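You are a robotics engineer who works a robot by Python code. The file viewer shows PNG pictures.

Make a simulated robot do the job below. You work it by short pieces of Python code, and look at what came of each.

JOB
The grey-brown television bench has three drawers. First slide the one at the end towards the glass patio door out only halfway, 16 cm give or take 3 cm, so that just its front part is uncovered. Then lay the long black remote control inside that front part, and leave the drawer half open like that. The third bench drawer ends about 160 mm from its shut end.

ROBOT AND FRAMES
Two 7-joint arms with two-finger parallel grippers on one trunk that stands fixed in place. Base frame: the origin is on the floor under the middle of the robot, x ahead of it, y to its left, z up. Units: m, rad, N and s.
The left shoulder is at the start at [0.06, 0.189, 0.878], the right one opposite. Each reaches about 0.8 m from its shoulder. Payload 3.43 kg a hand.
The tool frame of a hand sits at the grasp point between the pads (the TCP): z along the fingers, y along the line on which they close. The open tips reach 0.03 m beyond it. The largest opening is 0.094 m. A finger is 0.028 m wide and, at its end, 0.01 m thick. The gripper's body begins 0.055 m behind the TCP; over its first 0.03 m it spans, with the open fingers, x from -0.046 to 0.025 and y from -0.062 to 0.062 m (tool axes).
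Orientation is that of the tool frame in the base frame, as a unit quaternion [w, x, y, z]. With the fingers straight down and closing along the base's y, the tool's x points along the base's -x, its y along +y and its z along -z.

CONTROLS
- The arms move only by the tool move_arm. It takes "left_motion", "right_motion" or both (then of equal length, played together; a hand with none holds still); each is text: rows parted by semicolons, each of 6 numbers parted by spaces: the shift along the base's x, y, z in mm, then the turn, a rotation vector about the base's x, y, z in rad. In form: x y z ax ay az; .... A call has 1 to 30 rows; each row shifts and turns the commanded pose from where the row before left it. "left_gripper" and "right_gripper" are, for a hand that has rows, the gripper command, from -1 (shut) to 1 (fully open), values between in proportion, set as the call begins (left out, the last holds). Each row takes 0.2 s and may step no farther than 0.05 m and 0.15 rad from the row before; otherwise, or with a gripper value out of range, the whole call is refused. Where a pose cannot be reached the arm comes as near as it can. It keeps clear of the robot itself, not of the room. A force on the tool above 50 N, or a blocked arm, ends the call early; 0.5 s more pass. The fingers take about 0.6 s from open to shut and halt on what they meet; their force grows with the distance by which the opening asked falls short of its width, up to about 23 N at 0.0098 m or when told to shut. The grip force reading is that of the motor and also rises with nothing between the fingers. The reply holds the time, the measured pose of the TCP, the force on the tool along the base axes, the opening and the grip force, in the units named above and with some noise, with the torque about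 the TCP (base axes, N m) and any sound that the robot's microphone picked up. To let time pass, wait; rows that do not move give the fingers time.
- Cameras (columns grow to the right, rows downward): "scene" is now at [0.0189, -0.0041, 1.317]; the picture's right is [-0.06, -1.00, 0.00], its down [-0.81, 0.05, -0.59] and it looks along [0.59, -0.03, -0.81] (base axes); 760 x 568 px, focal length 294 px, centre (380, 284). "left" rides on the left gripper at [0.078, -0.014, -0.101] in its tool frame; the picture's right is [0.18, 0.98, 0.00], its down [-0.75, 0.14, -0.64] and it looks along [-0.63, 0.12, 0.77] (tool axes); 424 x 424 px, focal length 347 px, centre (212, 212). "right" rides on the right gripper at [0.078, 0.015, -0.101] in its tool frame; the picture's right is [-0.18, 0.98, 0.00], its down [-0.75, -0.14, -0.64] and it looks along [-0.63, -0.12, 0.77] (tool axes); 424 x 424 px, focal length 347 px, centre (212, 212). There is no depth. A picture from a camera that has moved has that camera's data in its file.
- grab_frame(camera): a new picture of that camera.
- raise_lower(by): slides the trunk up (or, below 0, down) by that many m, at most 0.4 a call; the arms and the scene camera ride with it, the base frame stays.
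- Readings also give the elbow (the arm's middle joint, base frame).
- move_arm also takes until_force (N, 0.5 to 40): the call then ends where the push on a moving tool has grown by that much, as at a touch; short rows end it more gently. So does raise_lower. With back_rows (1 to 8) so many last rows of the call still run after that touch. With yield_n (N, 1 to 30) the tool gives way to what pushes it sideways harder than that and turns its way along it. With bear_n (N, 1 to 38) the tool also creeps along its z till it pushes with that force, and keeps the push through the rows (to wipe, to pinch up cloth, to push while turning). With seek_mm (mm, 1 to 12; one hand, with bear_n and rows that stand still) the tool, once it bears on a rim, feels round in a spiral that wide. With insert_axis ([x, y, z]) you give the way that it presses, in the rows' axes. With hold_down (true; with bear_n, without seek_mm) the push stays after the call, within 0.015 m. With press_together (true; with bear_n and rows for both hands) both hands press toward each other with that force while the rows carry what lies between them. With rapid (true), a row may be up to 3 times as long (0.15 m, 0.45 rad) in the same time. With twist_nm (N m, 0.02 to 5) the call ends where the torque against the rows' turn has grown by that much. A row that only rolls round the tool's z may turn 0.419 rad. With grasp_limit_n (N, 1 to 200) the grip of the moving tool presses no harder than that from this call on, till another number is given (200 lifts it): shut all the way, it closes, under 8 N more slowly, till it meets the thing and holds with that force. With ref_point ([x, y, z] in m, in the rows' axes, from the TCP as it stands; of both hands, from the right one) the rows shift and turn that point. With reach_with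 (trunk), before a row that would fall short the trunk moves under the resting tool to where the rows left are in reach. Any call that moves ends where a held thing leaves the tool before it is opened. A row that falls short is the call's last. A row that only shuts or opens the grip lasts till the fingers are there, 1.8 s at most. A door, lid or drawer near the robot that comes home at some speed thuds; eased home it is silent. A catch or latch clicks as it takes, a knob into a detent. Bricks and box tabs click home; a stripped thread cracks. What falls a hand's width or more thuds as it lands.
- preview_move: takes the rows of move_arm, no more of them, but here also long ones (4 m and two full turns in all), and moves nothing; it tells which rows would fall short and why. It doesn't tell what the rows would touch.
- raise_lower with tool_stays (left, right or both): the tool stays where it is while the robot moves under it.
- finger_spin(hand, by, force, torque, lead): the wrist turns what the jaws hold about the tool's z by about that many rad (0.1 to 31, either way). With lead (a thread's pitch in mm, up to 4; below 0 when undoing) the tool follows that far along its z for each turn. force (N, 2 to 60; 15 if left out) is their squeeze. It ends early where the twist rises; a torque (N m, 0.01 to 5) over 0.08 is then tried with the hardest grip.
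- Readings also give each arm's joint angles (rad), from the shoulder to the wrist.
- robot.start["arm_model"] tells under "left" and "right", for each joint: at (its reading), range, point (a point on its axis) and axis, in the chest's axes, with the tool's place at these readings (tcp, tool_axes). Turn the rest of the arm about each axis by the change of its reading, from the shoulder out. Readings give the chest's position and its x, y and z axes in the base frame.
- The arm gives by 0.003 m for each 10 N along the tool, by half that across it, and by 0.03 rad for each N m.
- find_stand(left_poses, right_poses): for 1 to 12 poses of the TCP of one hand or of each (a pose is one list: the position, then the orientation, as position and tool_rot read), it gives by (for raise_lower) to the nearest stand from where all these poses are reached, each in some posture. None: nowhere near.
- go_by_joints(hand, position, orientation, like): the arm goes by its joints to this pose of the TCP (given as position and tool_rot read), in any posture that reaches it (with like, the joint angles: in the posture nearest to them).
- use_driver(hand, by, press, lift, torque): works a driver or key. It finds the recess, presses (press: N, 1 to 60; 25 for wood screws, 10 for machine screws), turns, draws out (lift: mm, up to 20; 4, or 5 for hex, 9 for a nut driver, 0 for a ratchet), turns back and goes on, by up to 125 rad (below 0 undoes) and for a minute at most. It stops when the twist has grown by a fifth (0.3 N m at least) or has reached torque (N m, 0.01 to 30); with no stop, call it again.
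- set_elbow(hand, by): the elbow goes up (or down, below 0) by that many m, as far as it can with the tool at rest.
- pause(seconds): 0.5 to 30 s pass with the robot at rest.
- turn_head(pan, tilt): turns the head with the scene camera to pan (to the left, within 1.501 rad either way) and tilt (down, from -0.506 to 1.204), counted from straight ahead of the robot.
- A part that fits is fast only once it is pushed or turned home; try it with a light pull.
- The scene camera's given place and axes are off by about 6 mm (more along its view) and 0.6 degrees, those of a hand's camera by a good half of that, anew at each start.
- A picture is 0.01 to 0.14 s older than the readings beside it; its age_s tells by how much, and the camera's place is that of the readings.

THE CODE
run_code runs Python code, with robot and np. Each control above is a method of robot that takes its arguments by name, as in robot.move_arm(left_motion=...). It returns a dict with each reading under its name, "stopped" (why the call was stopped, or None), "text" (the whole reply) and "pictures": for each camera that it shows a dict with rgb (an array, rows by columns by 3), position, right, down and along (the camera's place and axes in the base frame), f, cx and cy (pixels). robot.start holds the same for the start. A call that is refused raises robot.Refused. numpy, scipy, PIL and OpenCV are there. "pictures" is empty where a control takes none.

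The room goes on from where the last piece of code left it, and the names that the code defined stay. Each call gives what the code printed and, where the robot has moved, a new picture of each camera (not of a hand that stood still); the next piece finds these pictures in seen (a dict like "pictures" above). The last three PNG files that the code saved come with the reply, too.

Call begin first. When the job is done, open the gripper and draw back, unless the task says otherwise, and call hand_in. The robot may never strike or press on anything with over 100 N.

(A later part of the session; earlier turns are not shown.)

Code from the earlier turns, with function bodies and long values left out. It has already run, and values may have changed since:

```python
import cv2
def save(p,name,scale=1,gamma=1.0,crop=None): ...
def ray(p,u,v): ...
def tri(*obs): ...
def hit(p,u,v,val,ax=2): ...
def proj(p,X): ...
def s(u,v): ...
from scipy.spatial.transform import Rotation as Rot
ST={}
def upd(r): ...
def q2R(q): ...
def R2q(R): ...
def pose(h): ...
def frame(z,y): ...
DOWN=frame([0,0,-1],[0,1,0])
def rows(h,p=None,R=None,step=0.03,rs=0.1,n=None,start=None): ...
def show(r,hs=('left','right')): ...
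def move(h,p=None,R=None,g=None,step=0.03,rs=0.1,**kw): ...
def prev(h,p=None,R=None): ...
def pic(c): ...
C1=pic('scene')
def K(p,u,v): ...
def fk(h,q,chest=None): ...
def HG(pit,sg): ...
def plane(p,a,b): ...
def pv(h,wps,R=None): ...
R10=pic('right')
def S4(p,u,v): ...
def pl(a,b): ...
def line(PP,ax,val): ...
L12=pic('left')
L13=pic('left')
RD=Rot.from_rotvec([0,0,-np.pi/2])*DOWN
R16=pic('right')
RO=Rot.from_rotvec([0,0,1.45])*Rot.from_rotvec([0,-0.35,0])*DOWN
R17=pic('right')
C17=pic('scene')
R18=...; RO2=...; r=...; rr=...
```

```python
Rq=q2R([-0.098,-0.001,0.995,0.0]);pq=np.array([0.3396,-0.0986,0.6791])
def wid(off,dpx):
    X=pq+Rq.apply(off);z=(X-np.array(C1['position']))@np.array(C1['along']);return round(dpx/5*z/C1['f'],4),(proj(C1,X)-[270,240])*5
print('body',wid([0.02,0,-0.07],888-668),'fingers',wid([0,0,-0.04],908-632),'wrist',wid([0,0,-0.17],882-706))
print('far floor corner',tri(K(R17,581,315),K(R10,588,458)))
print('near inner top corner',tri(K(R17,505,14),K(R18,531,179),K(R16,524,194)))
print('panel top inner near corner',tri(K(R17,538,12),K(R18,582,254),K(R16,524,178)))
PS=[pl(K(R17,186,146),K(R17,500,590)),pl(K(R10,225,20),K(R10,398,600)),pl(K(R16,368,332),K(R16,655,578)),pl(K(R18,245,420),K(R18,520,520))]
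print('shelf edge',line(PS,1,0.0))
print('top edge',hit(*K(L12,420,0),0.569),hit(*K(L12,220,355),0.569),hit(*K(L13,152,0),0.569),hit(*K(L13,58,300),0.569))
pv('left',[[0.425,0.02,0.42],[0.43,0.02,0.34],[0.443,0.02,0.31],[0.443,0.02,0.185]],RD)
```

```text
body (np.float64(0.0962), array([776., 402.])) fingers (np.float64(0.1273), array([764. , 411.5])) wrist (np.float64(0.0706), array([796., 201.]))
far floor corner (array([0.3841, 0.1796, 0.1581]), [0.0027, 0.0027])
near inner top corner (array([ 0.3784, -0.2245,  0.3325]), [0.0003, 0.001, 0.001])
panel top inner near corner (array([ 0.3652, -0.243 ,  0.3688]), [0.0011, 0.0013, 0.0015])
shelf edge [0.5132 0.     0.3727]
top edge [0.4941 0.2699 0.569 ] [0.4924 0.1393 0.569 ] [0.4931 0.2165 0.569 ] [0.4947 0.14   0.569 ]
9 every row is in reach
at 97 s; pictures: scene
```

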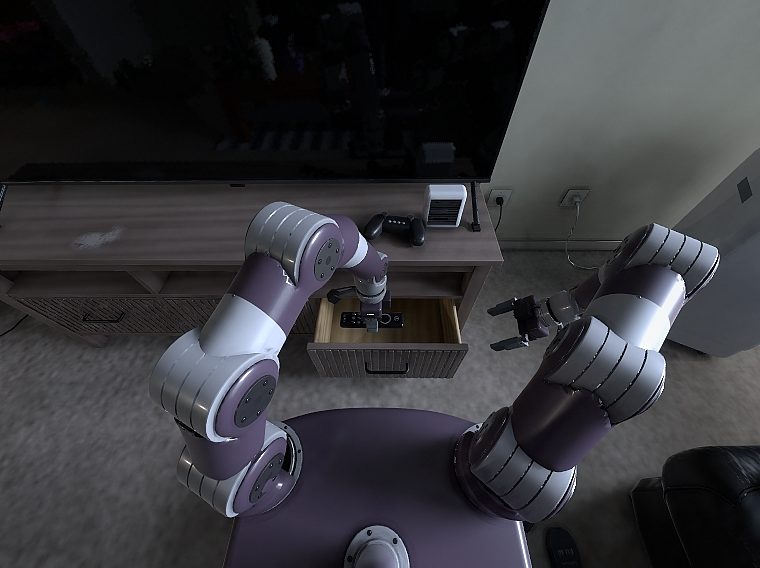

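```python
r=move('left',[0.425,0.012,0.41],RD,step=0.012,until_force=5)
if not r['stopped']: r=move('left',[0.435,0.012,0.315],RD,step=0.012,until_force=4)
print(fk('left',ST['left_joint angles'])[0].round(3))
R19=pic('right');save(R19,'a.png',2.2,0.7)
C19=pic('scene');save(C19,'s.png',4,0.7,(270,190,520,390))
```

```text
t 99.4 stopped: None chest z 0.6704
left [0.4249, 0.0116, 0.4093] [0.0, 0.706, 0.708, 0.001] F [-0.4, 0.3, -1.8] T [0.01, 0.0, -0.01] w 0.0456 18.0 
   q [-0.452, 0.543, 0.635, 1.457, -0.005, 0.504, -1.112] elbow [0.2764, 0.0813, 0.8342]
t 103.7 stopped: None chest z 0.6704
left [0.4345, 0.014, 0.3156] [0.002, 0.709, 0.705, -0.002] F [0.3, -1.0, -1.2] T [0.02, -0.02, -0.02] w 0.0456 18.2 
   q [-0.435, 0.82, 0.656, 1.276, 0.014, 0.386, -1.155] elbow [0.3105, 0.0717, 0.7592]
[[0.061 0.189 0.571]
 [0.061 0.189 0.671]
 [0.166 0.14  0.779]
 [0.312 0.072 0.76 ]
 [0.371 0.044 0.693]
 [0.434 0.015 0.522]
 [0.434 0.015 0.452]
 [0.435 0.014 0.318]]
at 104 s; pictures: scene, left, a.png, s.png
```

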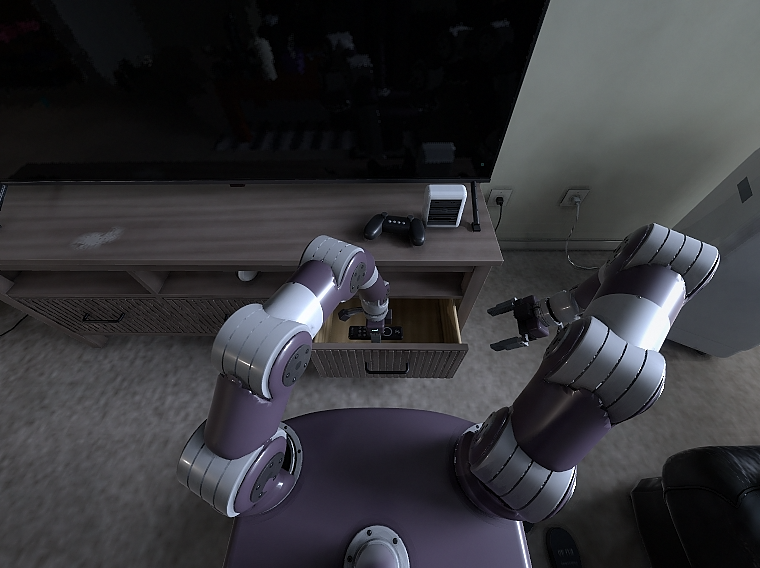

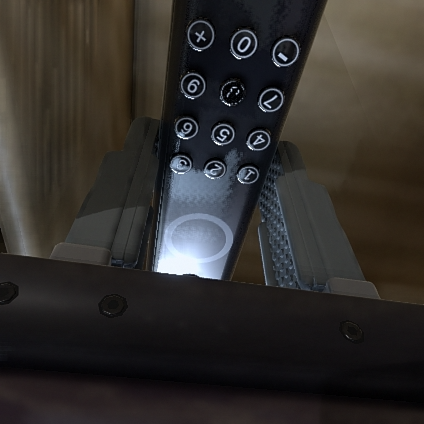

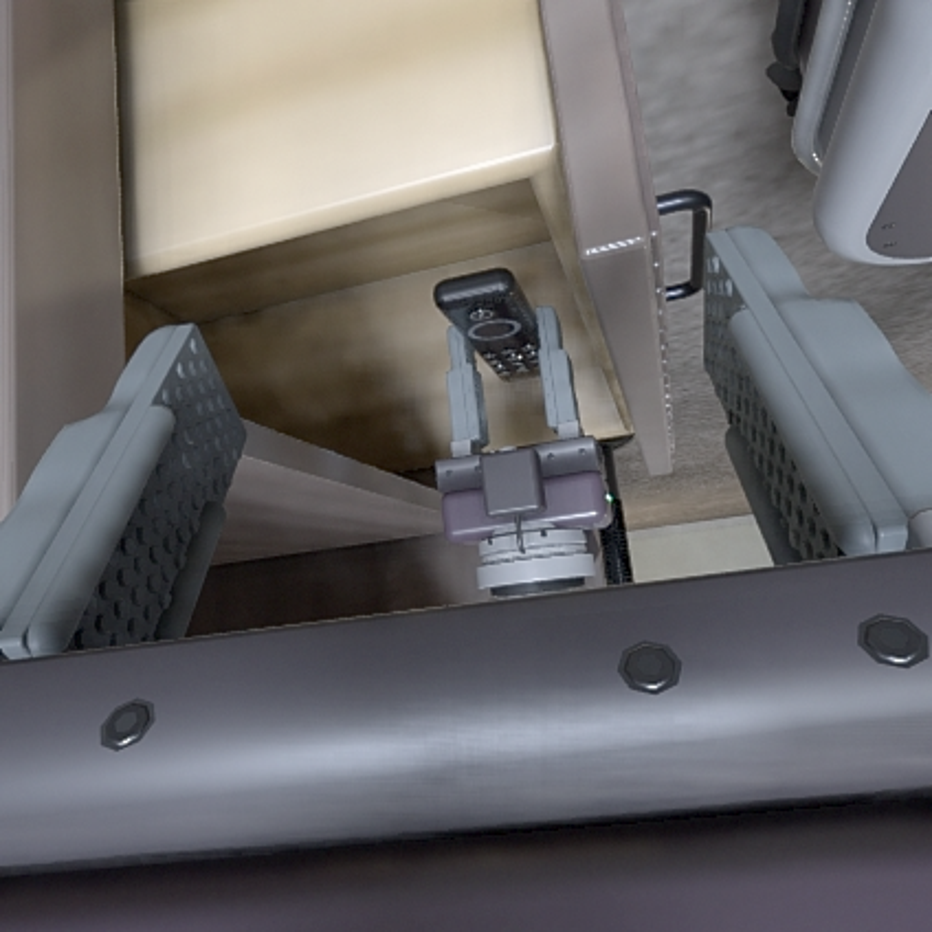

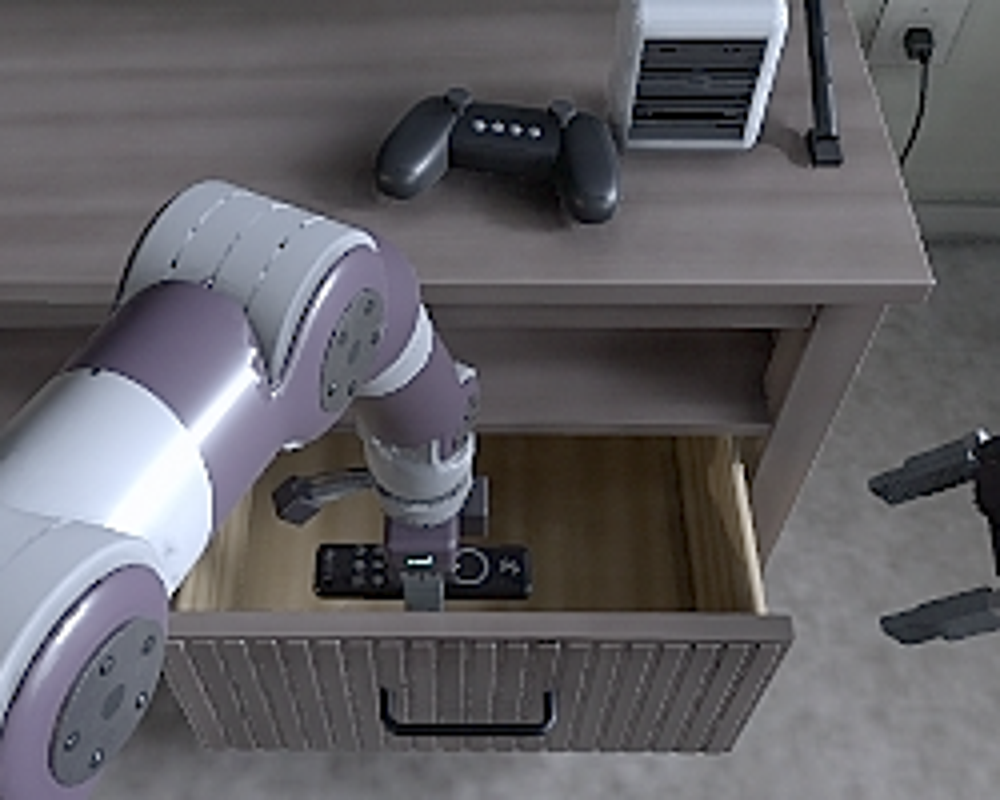

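```python
r=move('left',[0.441,0.014,0.305],RD,step=0.008,until_force=4)
if not r['stopped']: r=move('left',[0.441,0.014,0.215],RD,step=0.008,until_force=4)
print(fk('left',ST['left_joint angles'])[0].round(3))
R20=pic('right');save(R20,'a.png',2.2,0.7)
if not r['stopped']:
    rw=';'.join(['0 0 -2 0 0 0']*24);print(robot.preview_move(left_motion=rw)['text'])
    r=upd(robot.move_arm(left_motion=rw,until_force=2.5));show(r,('left',))
    r=upd(robot.pause(seconds=0.6));show(r,('left',))
L21=pic('left');save(L21,'b.png',2.2,0.6)
```

```text
t 104.6 stopped: None chest z 0.6704
left [0.4401, 0.0132, 0.3044] [-0.004, 0.706, 0.708, 0.002] F [0.1, 0.5, -2.1] T [0.0, 0.02, 0.03] w 0.0456 18.2 
   q [-0.433, 0.876, 0.639, 1.229, -0.007, 0.401, -1.127] elbow [0.3162, 0.0677, 0.7447]
t 108.6 stopped: None chest z 0.6704
left [0.4419, 0.0141, 0.2145] [0.002, 0.706, 0.708, 0.0] F [1.2, 0.5, -1.6] T [-0.01, -0.01, -0.01] w 0.0456 18.3 
   q [-0.428, 1.175, 0.606, 1.021, 0.003, 0.333, -1.143] elbow [0.3287, 0.0664, 0.6653]
[[0.061 0.189 0.571]
 [0.061 0.189 0.671]
 [0.194 0.128 0.732]
 [0.329 0.066 0.665]
 [0.385 0.041 0.595]
 [0.44  0.016 0.421]
 [0.441 0.016 0.351]
 [0.441 0.016 0.216]]
every row is in reach
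t 112.2 stopped: stopped in row 15 (left hand): the force on the tool changed by as much as was asked; the commanded pose now lies on the row's line, as far along as the tool got chest z 0.6704
left [0.4424, 0.0138, 0.1881] [0.002, 0.706, 0.708, 0.001] F [0.1, -0.1, 0.2] T [0.07, 0.04, 0.04] w 0.0456 18.1 
   q [-0.428, 1.281, 0.574, 0.942, 0.003, 0.337, -1.145] elbow [0.3261, 0.0677, 0.6391]
t 112.8 stopped: None chest z 0.6704
left [0.4423, 0.0139, 0.1881] [0.002, 0.706, 0.708, 0.001] F [-0.3, 1.3, 0.0] T [0.08, 0.02, -0.02] w 0.0456 18.2 
   q [-0.428, 1.281, 0.574, 0.942, 0.003, 0.337, -1.145] elbow [0.3261, 0.0677, 0.6391]
at 113 s; pictures: scene, left, a.png, b.png
```

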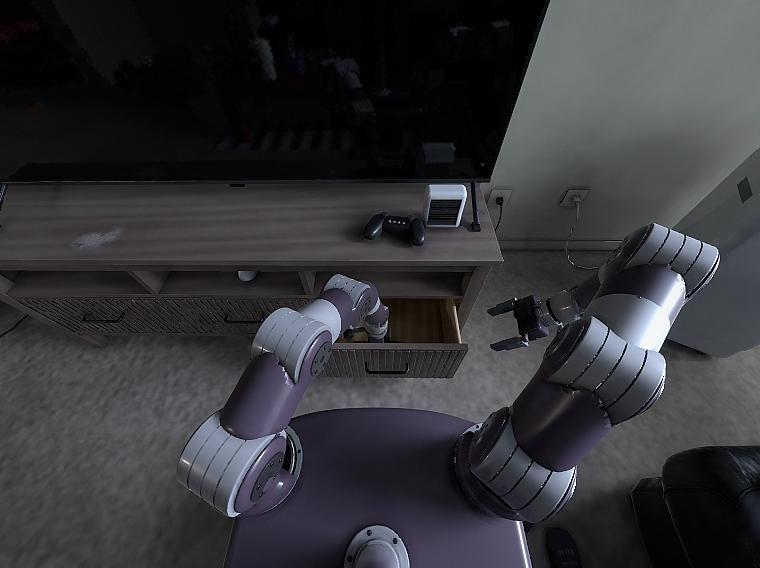

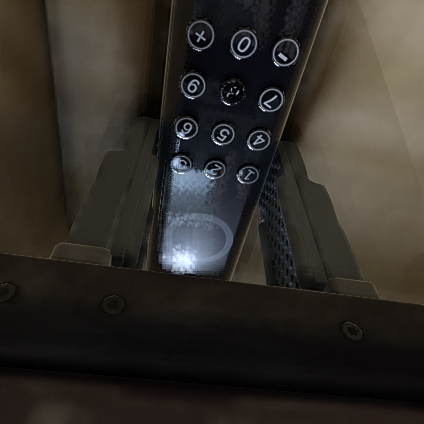

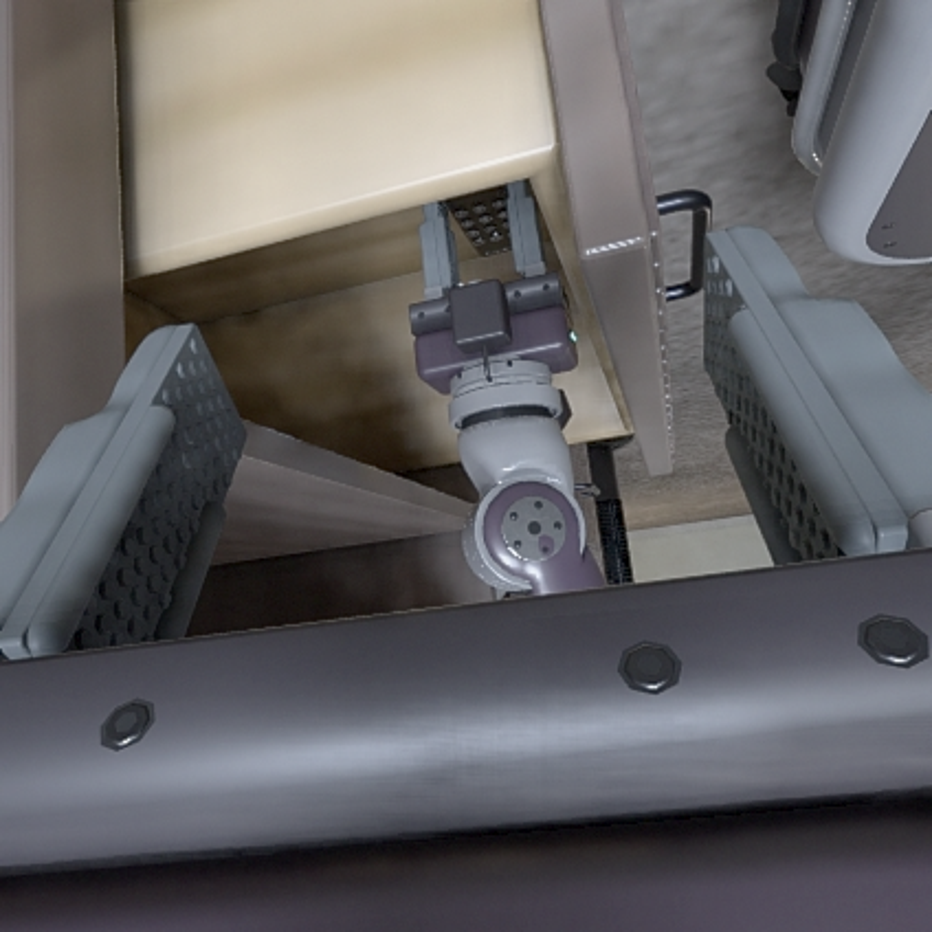

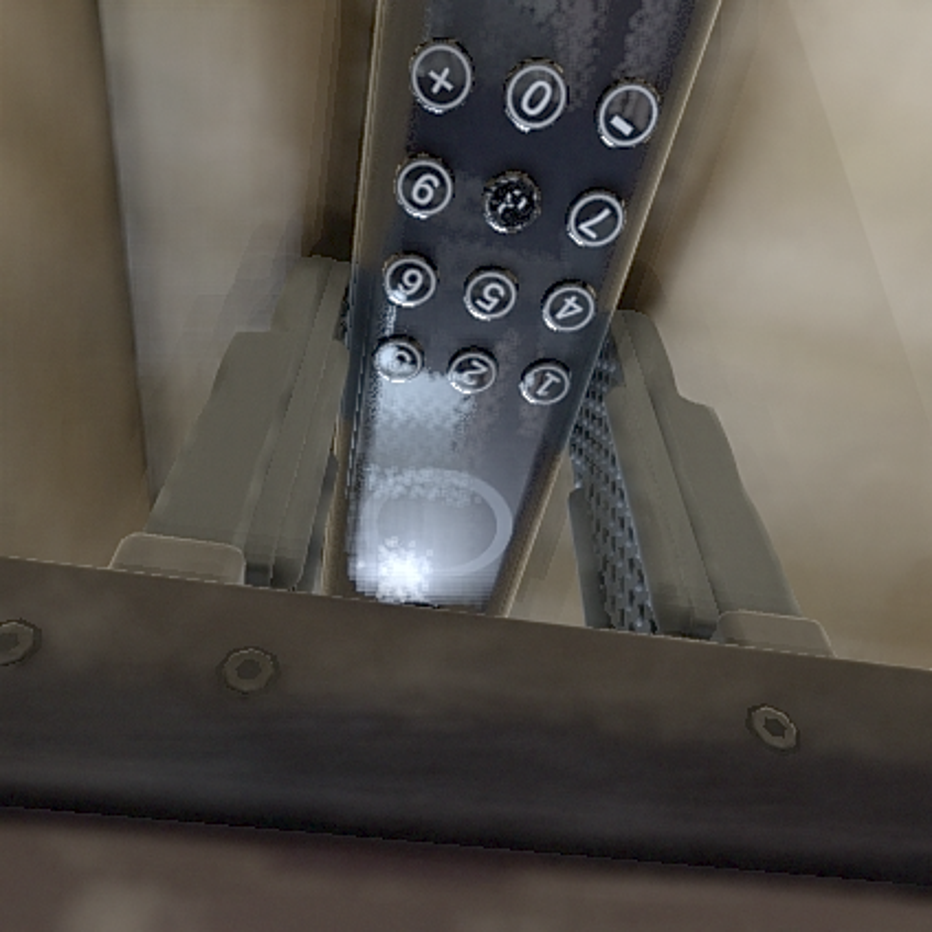

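```python
r=upd(robot.move_arm(left_motion='0 0 0 0 0 0;0 0 0 0 0 0;0 0 0 0 0 0',left_gripper=0.28));show(r,('left',))
r=move('left',[0.441,0.014,0.305],RD,step=0.008,until_force=4)
L22=pic('left');save(L22,'b.png',2.2,0.6)
if not r['stopped']: r=move('left',[0.434,0.014,0.33],RD,step=0.01,until_force=4)
if not r['stopped']: r=move('left',[0.424,0.014,0.42],RD,step=0.015,until_force=5)
L23=pic('left');save(L23,'a.png',2.2,0.6)
```

```text
t 113.8 stopped: None chest z 0.6704
left [0.4426, 0.0136, 0.1882] [0.001, 0.706, 0.708, 0.0] F [-0.2, -0.4, 0.3] T [0.03, 0.03, 0.01] w 0.0602 0.1 
   q [-0.428, 1.283, 0.572, 0.941, 0.003, 0.34, -1.143] elbow [0.3261, 0.0677, 0.6391]
t 118.9 stopped: None chest z 0.6704
left [0.44, 0.0138, 0.3051] [0.001, 0.706, 0.708, 0.0] F [0.5, 0.1, -0.4] T [-0.01, 0.01, -0.01] w 0.0602 0.0 
   q [-0.429, 0.864, 0.644, 1.243, 0.002, 0.386, -1.14] elbow [0.3148, 0.0693, 0.7493]
t 120.4 stopped: None chest z 0.6704
left [0.4349, 0.0154, 0.3303] [0.001, 0.709, 0.705, 0.0] F [0.5, 0.1, -0.4] T [0.02, 0.0, 0.01] w 0.0602 0.1 
   q [-0.435, 0.775, 0.653, 1.309, 0.002, 0.4, -1.143] elbow [0.3072, 0.0755, 0.7719]
t 124.4 stopped: None chest z 0.6704
left [0.4224, 0.0127, 0.4199] [-0.001, 0.708, 0.707, -0.001] F [-0.7, -0.2, -0.1] T [-0.01, 0.02, 0.0] w 0.0602 0.0 
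   q [-0.45, 0.517, 0.623, 1.478, 0.002, 0.524, -1.124] elbow [0.2747, 0.0853, 0.8434]
at 124 s; pictures: scene, left, b.png, a.png
```

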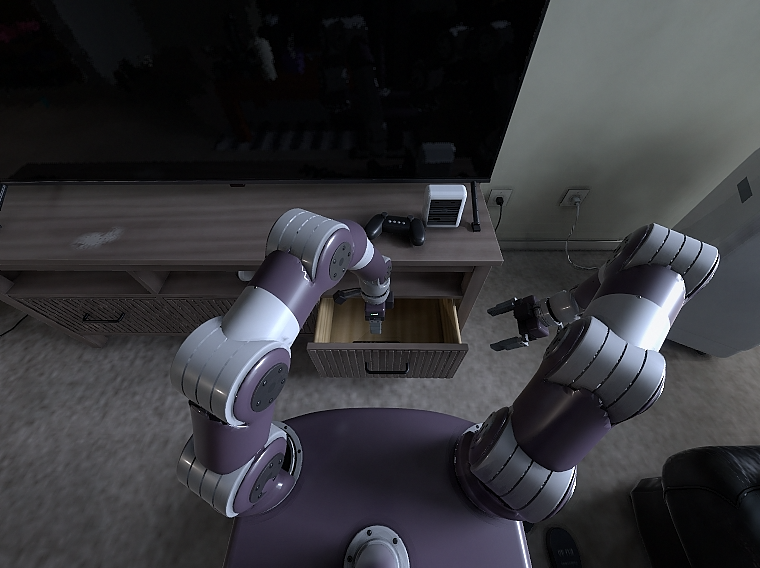

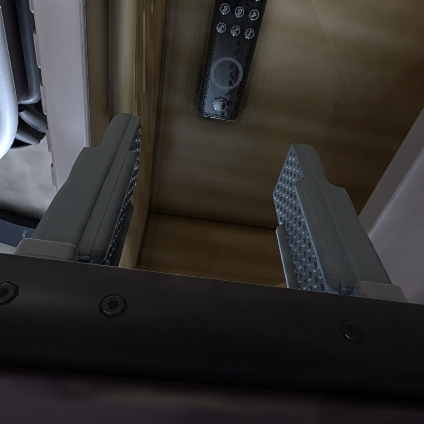

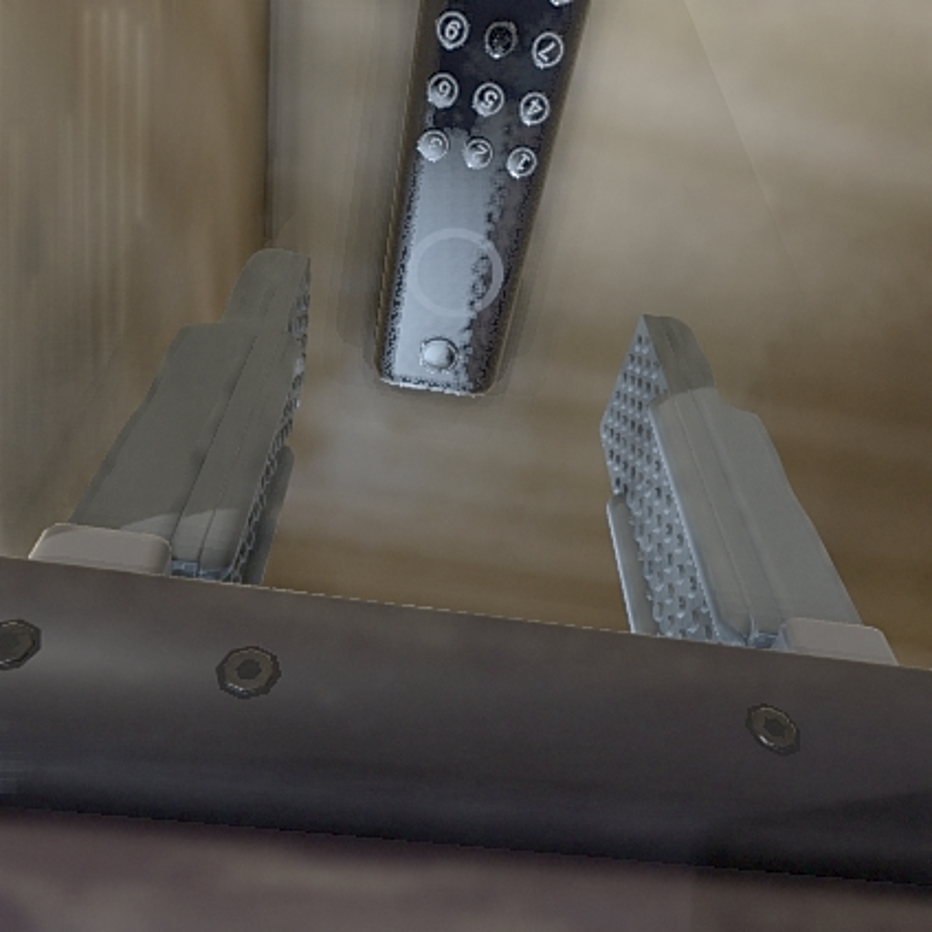

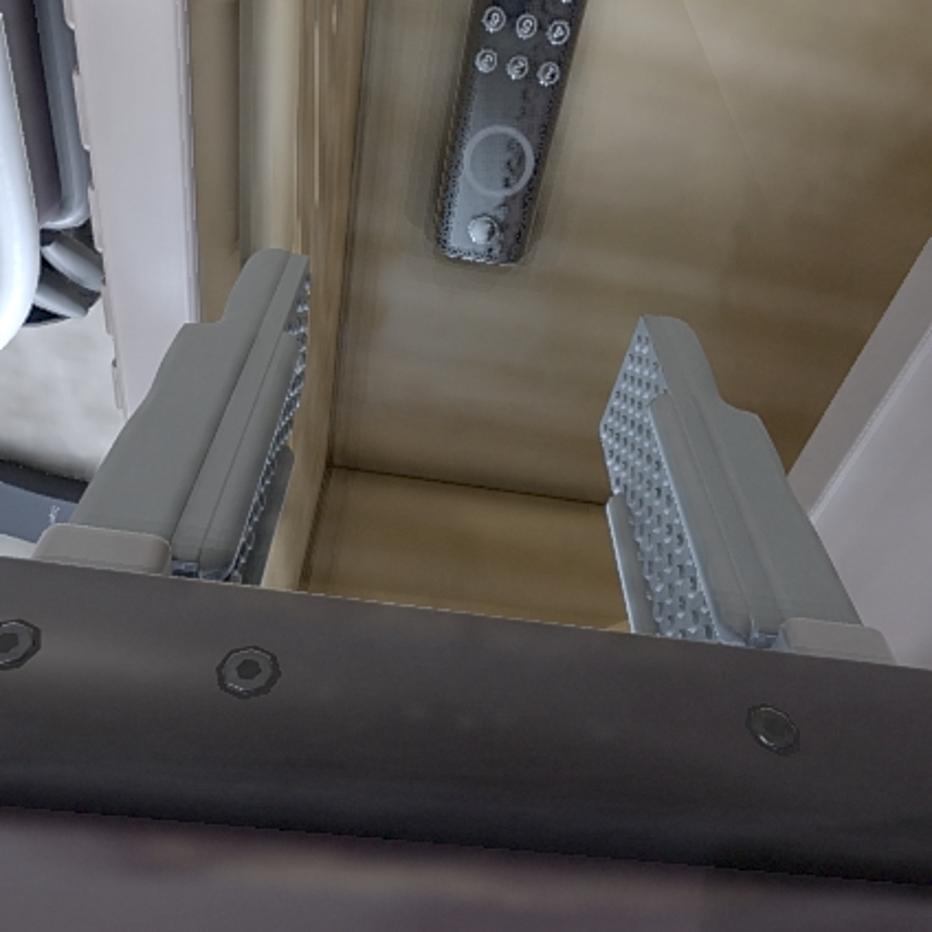

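```python
R24=pic('right')
# same right-hand pose as before the placing: has the drawer moved?
a=cv2.cvtColor(R18['rgb'],cv2.COLOR_RGB2GRAY).astype(np.float32);b=cv2.cvtColor(R24['rgb'],cv2.COLOR_RGB2GRAY).astype(np.float32)
res=cv2.matchTemplate(b[50:150,230:335],a[65:135,245:320],cv2.TM_CCOEFF_NORMED);print('drawer front shift px',np.array(cv2.minMaxLoc(res)[3])-15,res.max())
r=move('left',[0.39,0.06,0.52],RD,step=0.02)
r=move('right',[0.36,-0.35,0.55],Rot.from_rotvec([0,0,1.2])*DOWN)
r=upd(robot.raise_lower(by=0.2));show(r)
r=move('left',[0.41,0.27,0.72],Rot.from_rotvec([0,0,-1.6])*Rot.from_rotvec([0,0.25,0])*DOWN,g=1)
L25=pic('left');save(L25,'b.png',2.2,0.6)
R25=pic('right');save(R25,'a.png',2.2,0.6)
C25=pic('scene');save(C25,'s.png',4,0.7,(270,220,520,420))
```

```text
drawer front shift px [0 0] 0.9829623
t 126.1 stopped: None chest z 0.6704
left [0.3912, 0.06, 0.5205] [0.0, 0.708, 0.707, -0.001] F [-0.4, -0.3, 0.6] T [0.03, 0.03, 0.01] w 0.0602 0.0 
   q [-0.367, 0.171, 0.583, 1.728, 0.003, 0.658, -1.208] elbow [0.2106, 0.1312, 0.919]
t 128.9 stopped: None chest z 0.6704
right [0.3609, -0.3492, 0.549] [-0.003, -0.563, 0.826, -0.002] F [-0.7, -0.5, 0.1] T [-0.01, -0.04, 0.01] w 0.094 0.0 
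   q [0.489, 0.257, 0.234, 1.99, -0.007, 0.66, -1.679] elbow [0.1847, -0.2572, 0.9448]
t 131.8 stopped: None chest z 0.8665
left [0.3912, 0.0606, 0.7199] [-0.001, 0.708, 0.707, -0.001] F [0.5, -0.1, 0.0] T [-0.02, 0.02, 0.01] w 0.0602 0.1 
   q [-0.368, 0.166, 0.583, 1.726, 0.002, 0.668, -1.204] elbow [0.2107, 0.1317, 1.1155]
right [0.3592, -0.3499, 0.7486] [-0.002, -0.563, 0.826, -0.001] F [0.3, 0.0, -0.2] T [-0.03, -0.03, -0.04] w 0.094 0.0 
   q [0.49, 0.257, 0.223, 1.997, -0.007, 0.665, -1.681] elbow [0.1879, -0.2559, 1.147]
t 134.0 stopped: None chest z 0.8666
left [0.4116, 0.2717, 0.7203] [-0.085, 0.709, 0.694, 0.09] F [-0.3, -0.5, 0.1] T [0.0, -0.02, 0.01] w 0.0935 0.1 
   q [0.093, 0.161, 0.597, 1.744, -0.414, 0.649, -1.354] elbow [0.2181, 0.2042, 1.1158]
at 134 s; pictures: scene, right, left, b.png, a.png, s.png
```

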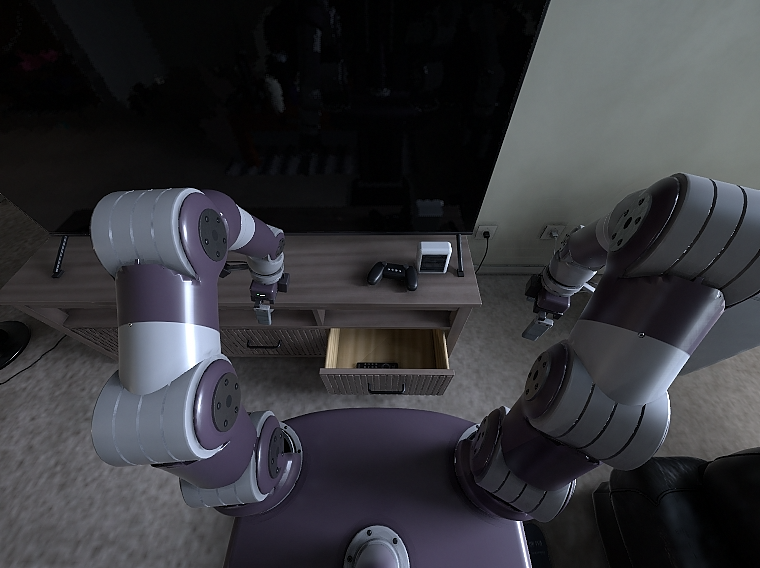

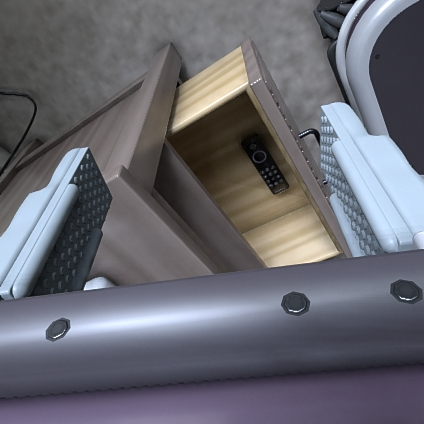

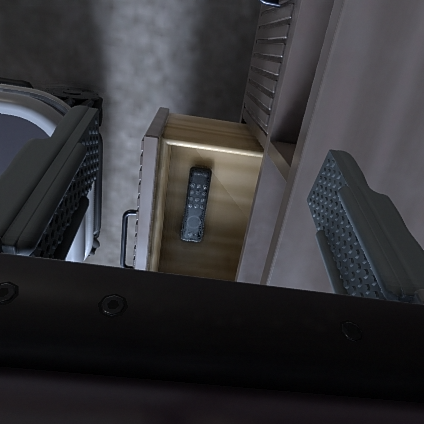

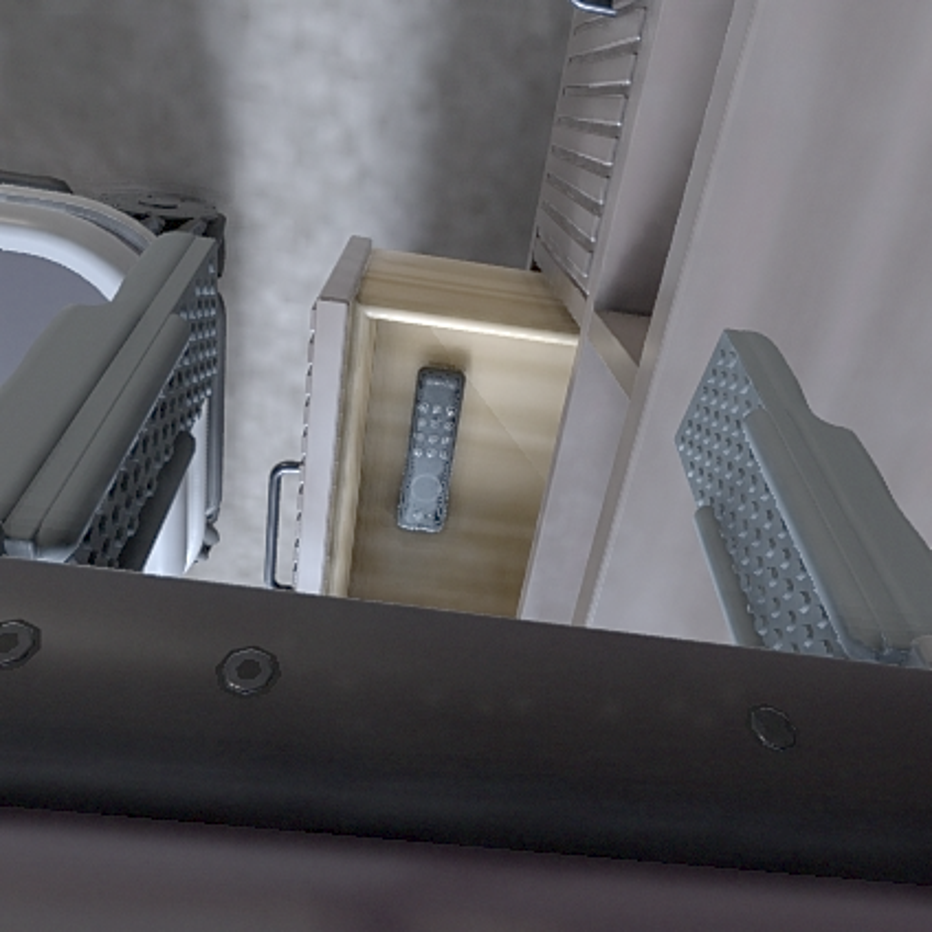

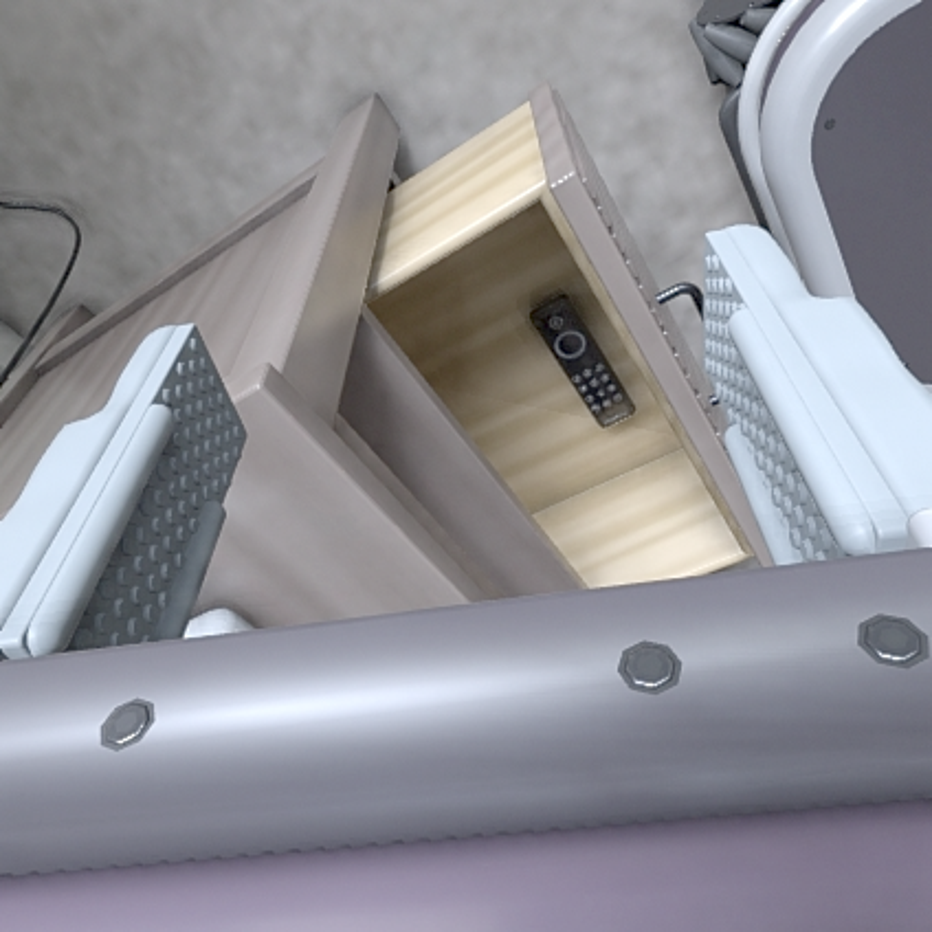

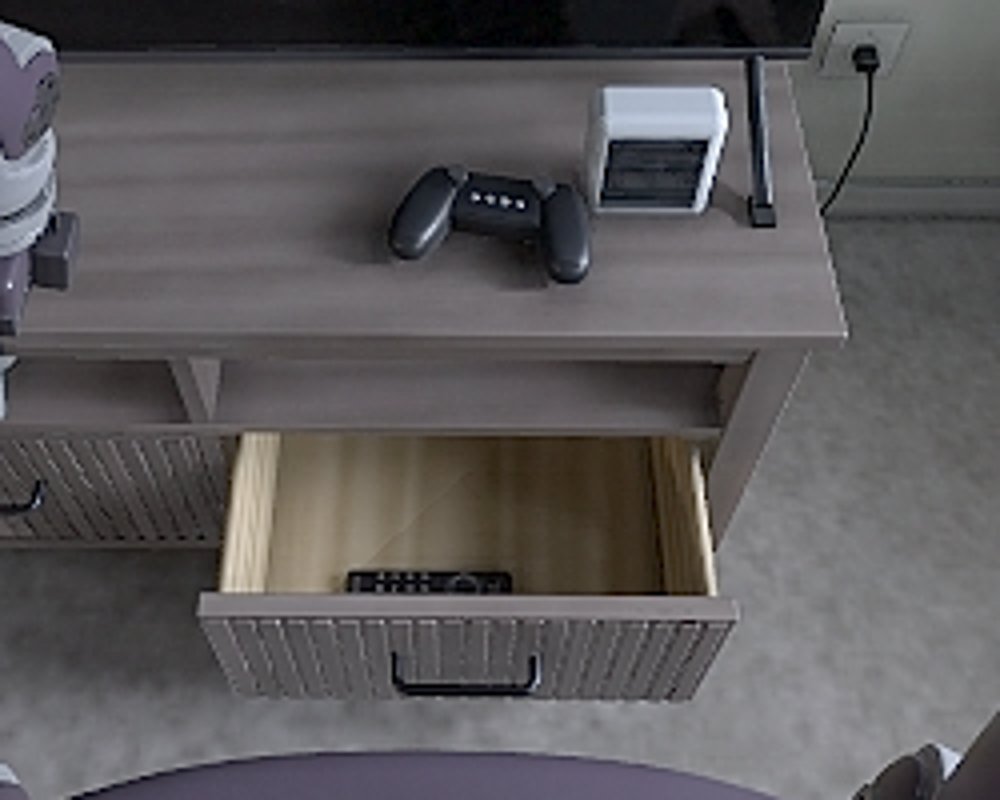

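```python
a=hit(*K(L25,318,298),0.368);b=hit(*K(L25,585,298),0.368);print(a,b,'out by',round(b[0]-a[0],3))
a=hit(*S4(C25,466,689),0.284);b=hit(*S4(C25,10,508),0.284);print(a,b,'handles differ by',round(b[0]-a[0],3))
print('remote',hit(*K(L25,441,370),0.172),hit(*K(L25,420,530),0.172))
```

```text
[0.3485 0.2024 0.368 ] [0.5115 0.2259 0.368 ] out by 0.163
[ 0.3147 -0.0211  0.284 ] [0.48   0.4028 0.284 ] handles differ by 0.165
remote [0.4422 0.1021 0.172 ] [ 0.4448 -0.0677  0.172 ]
at 134 s; pictures: none, as the robot has not moved
```

Request:
hand_in()

```text
Handed in.
```

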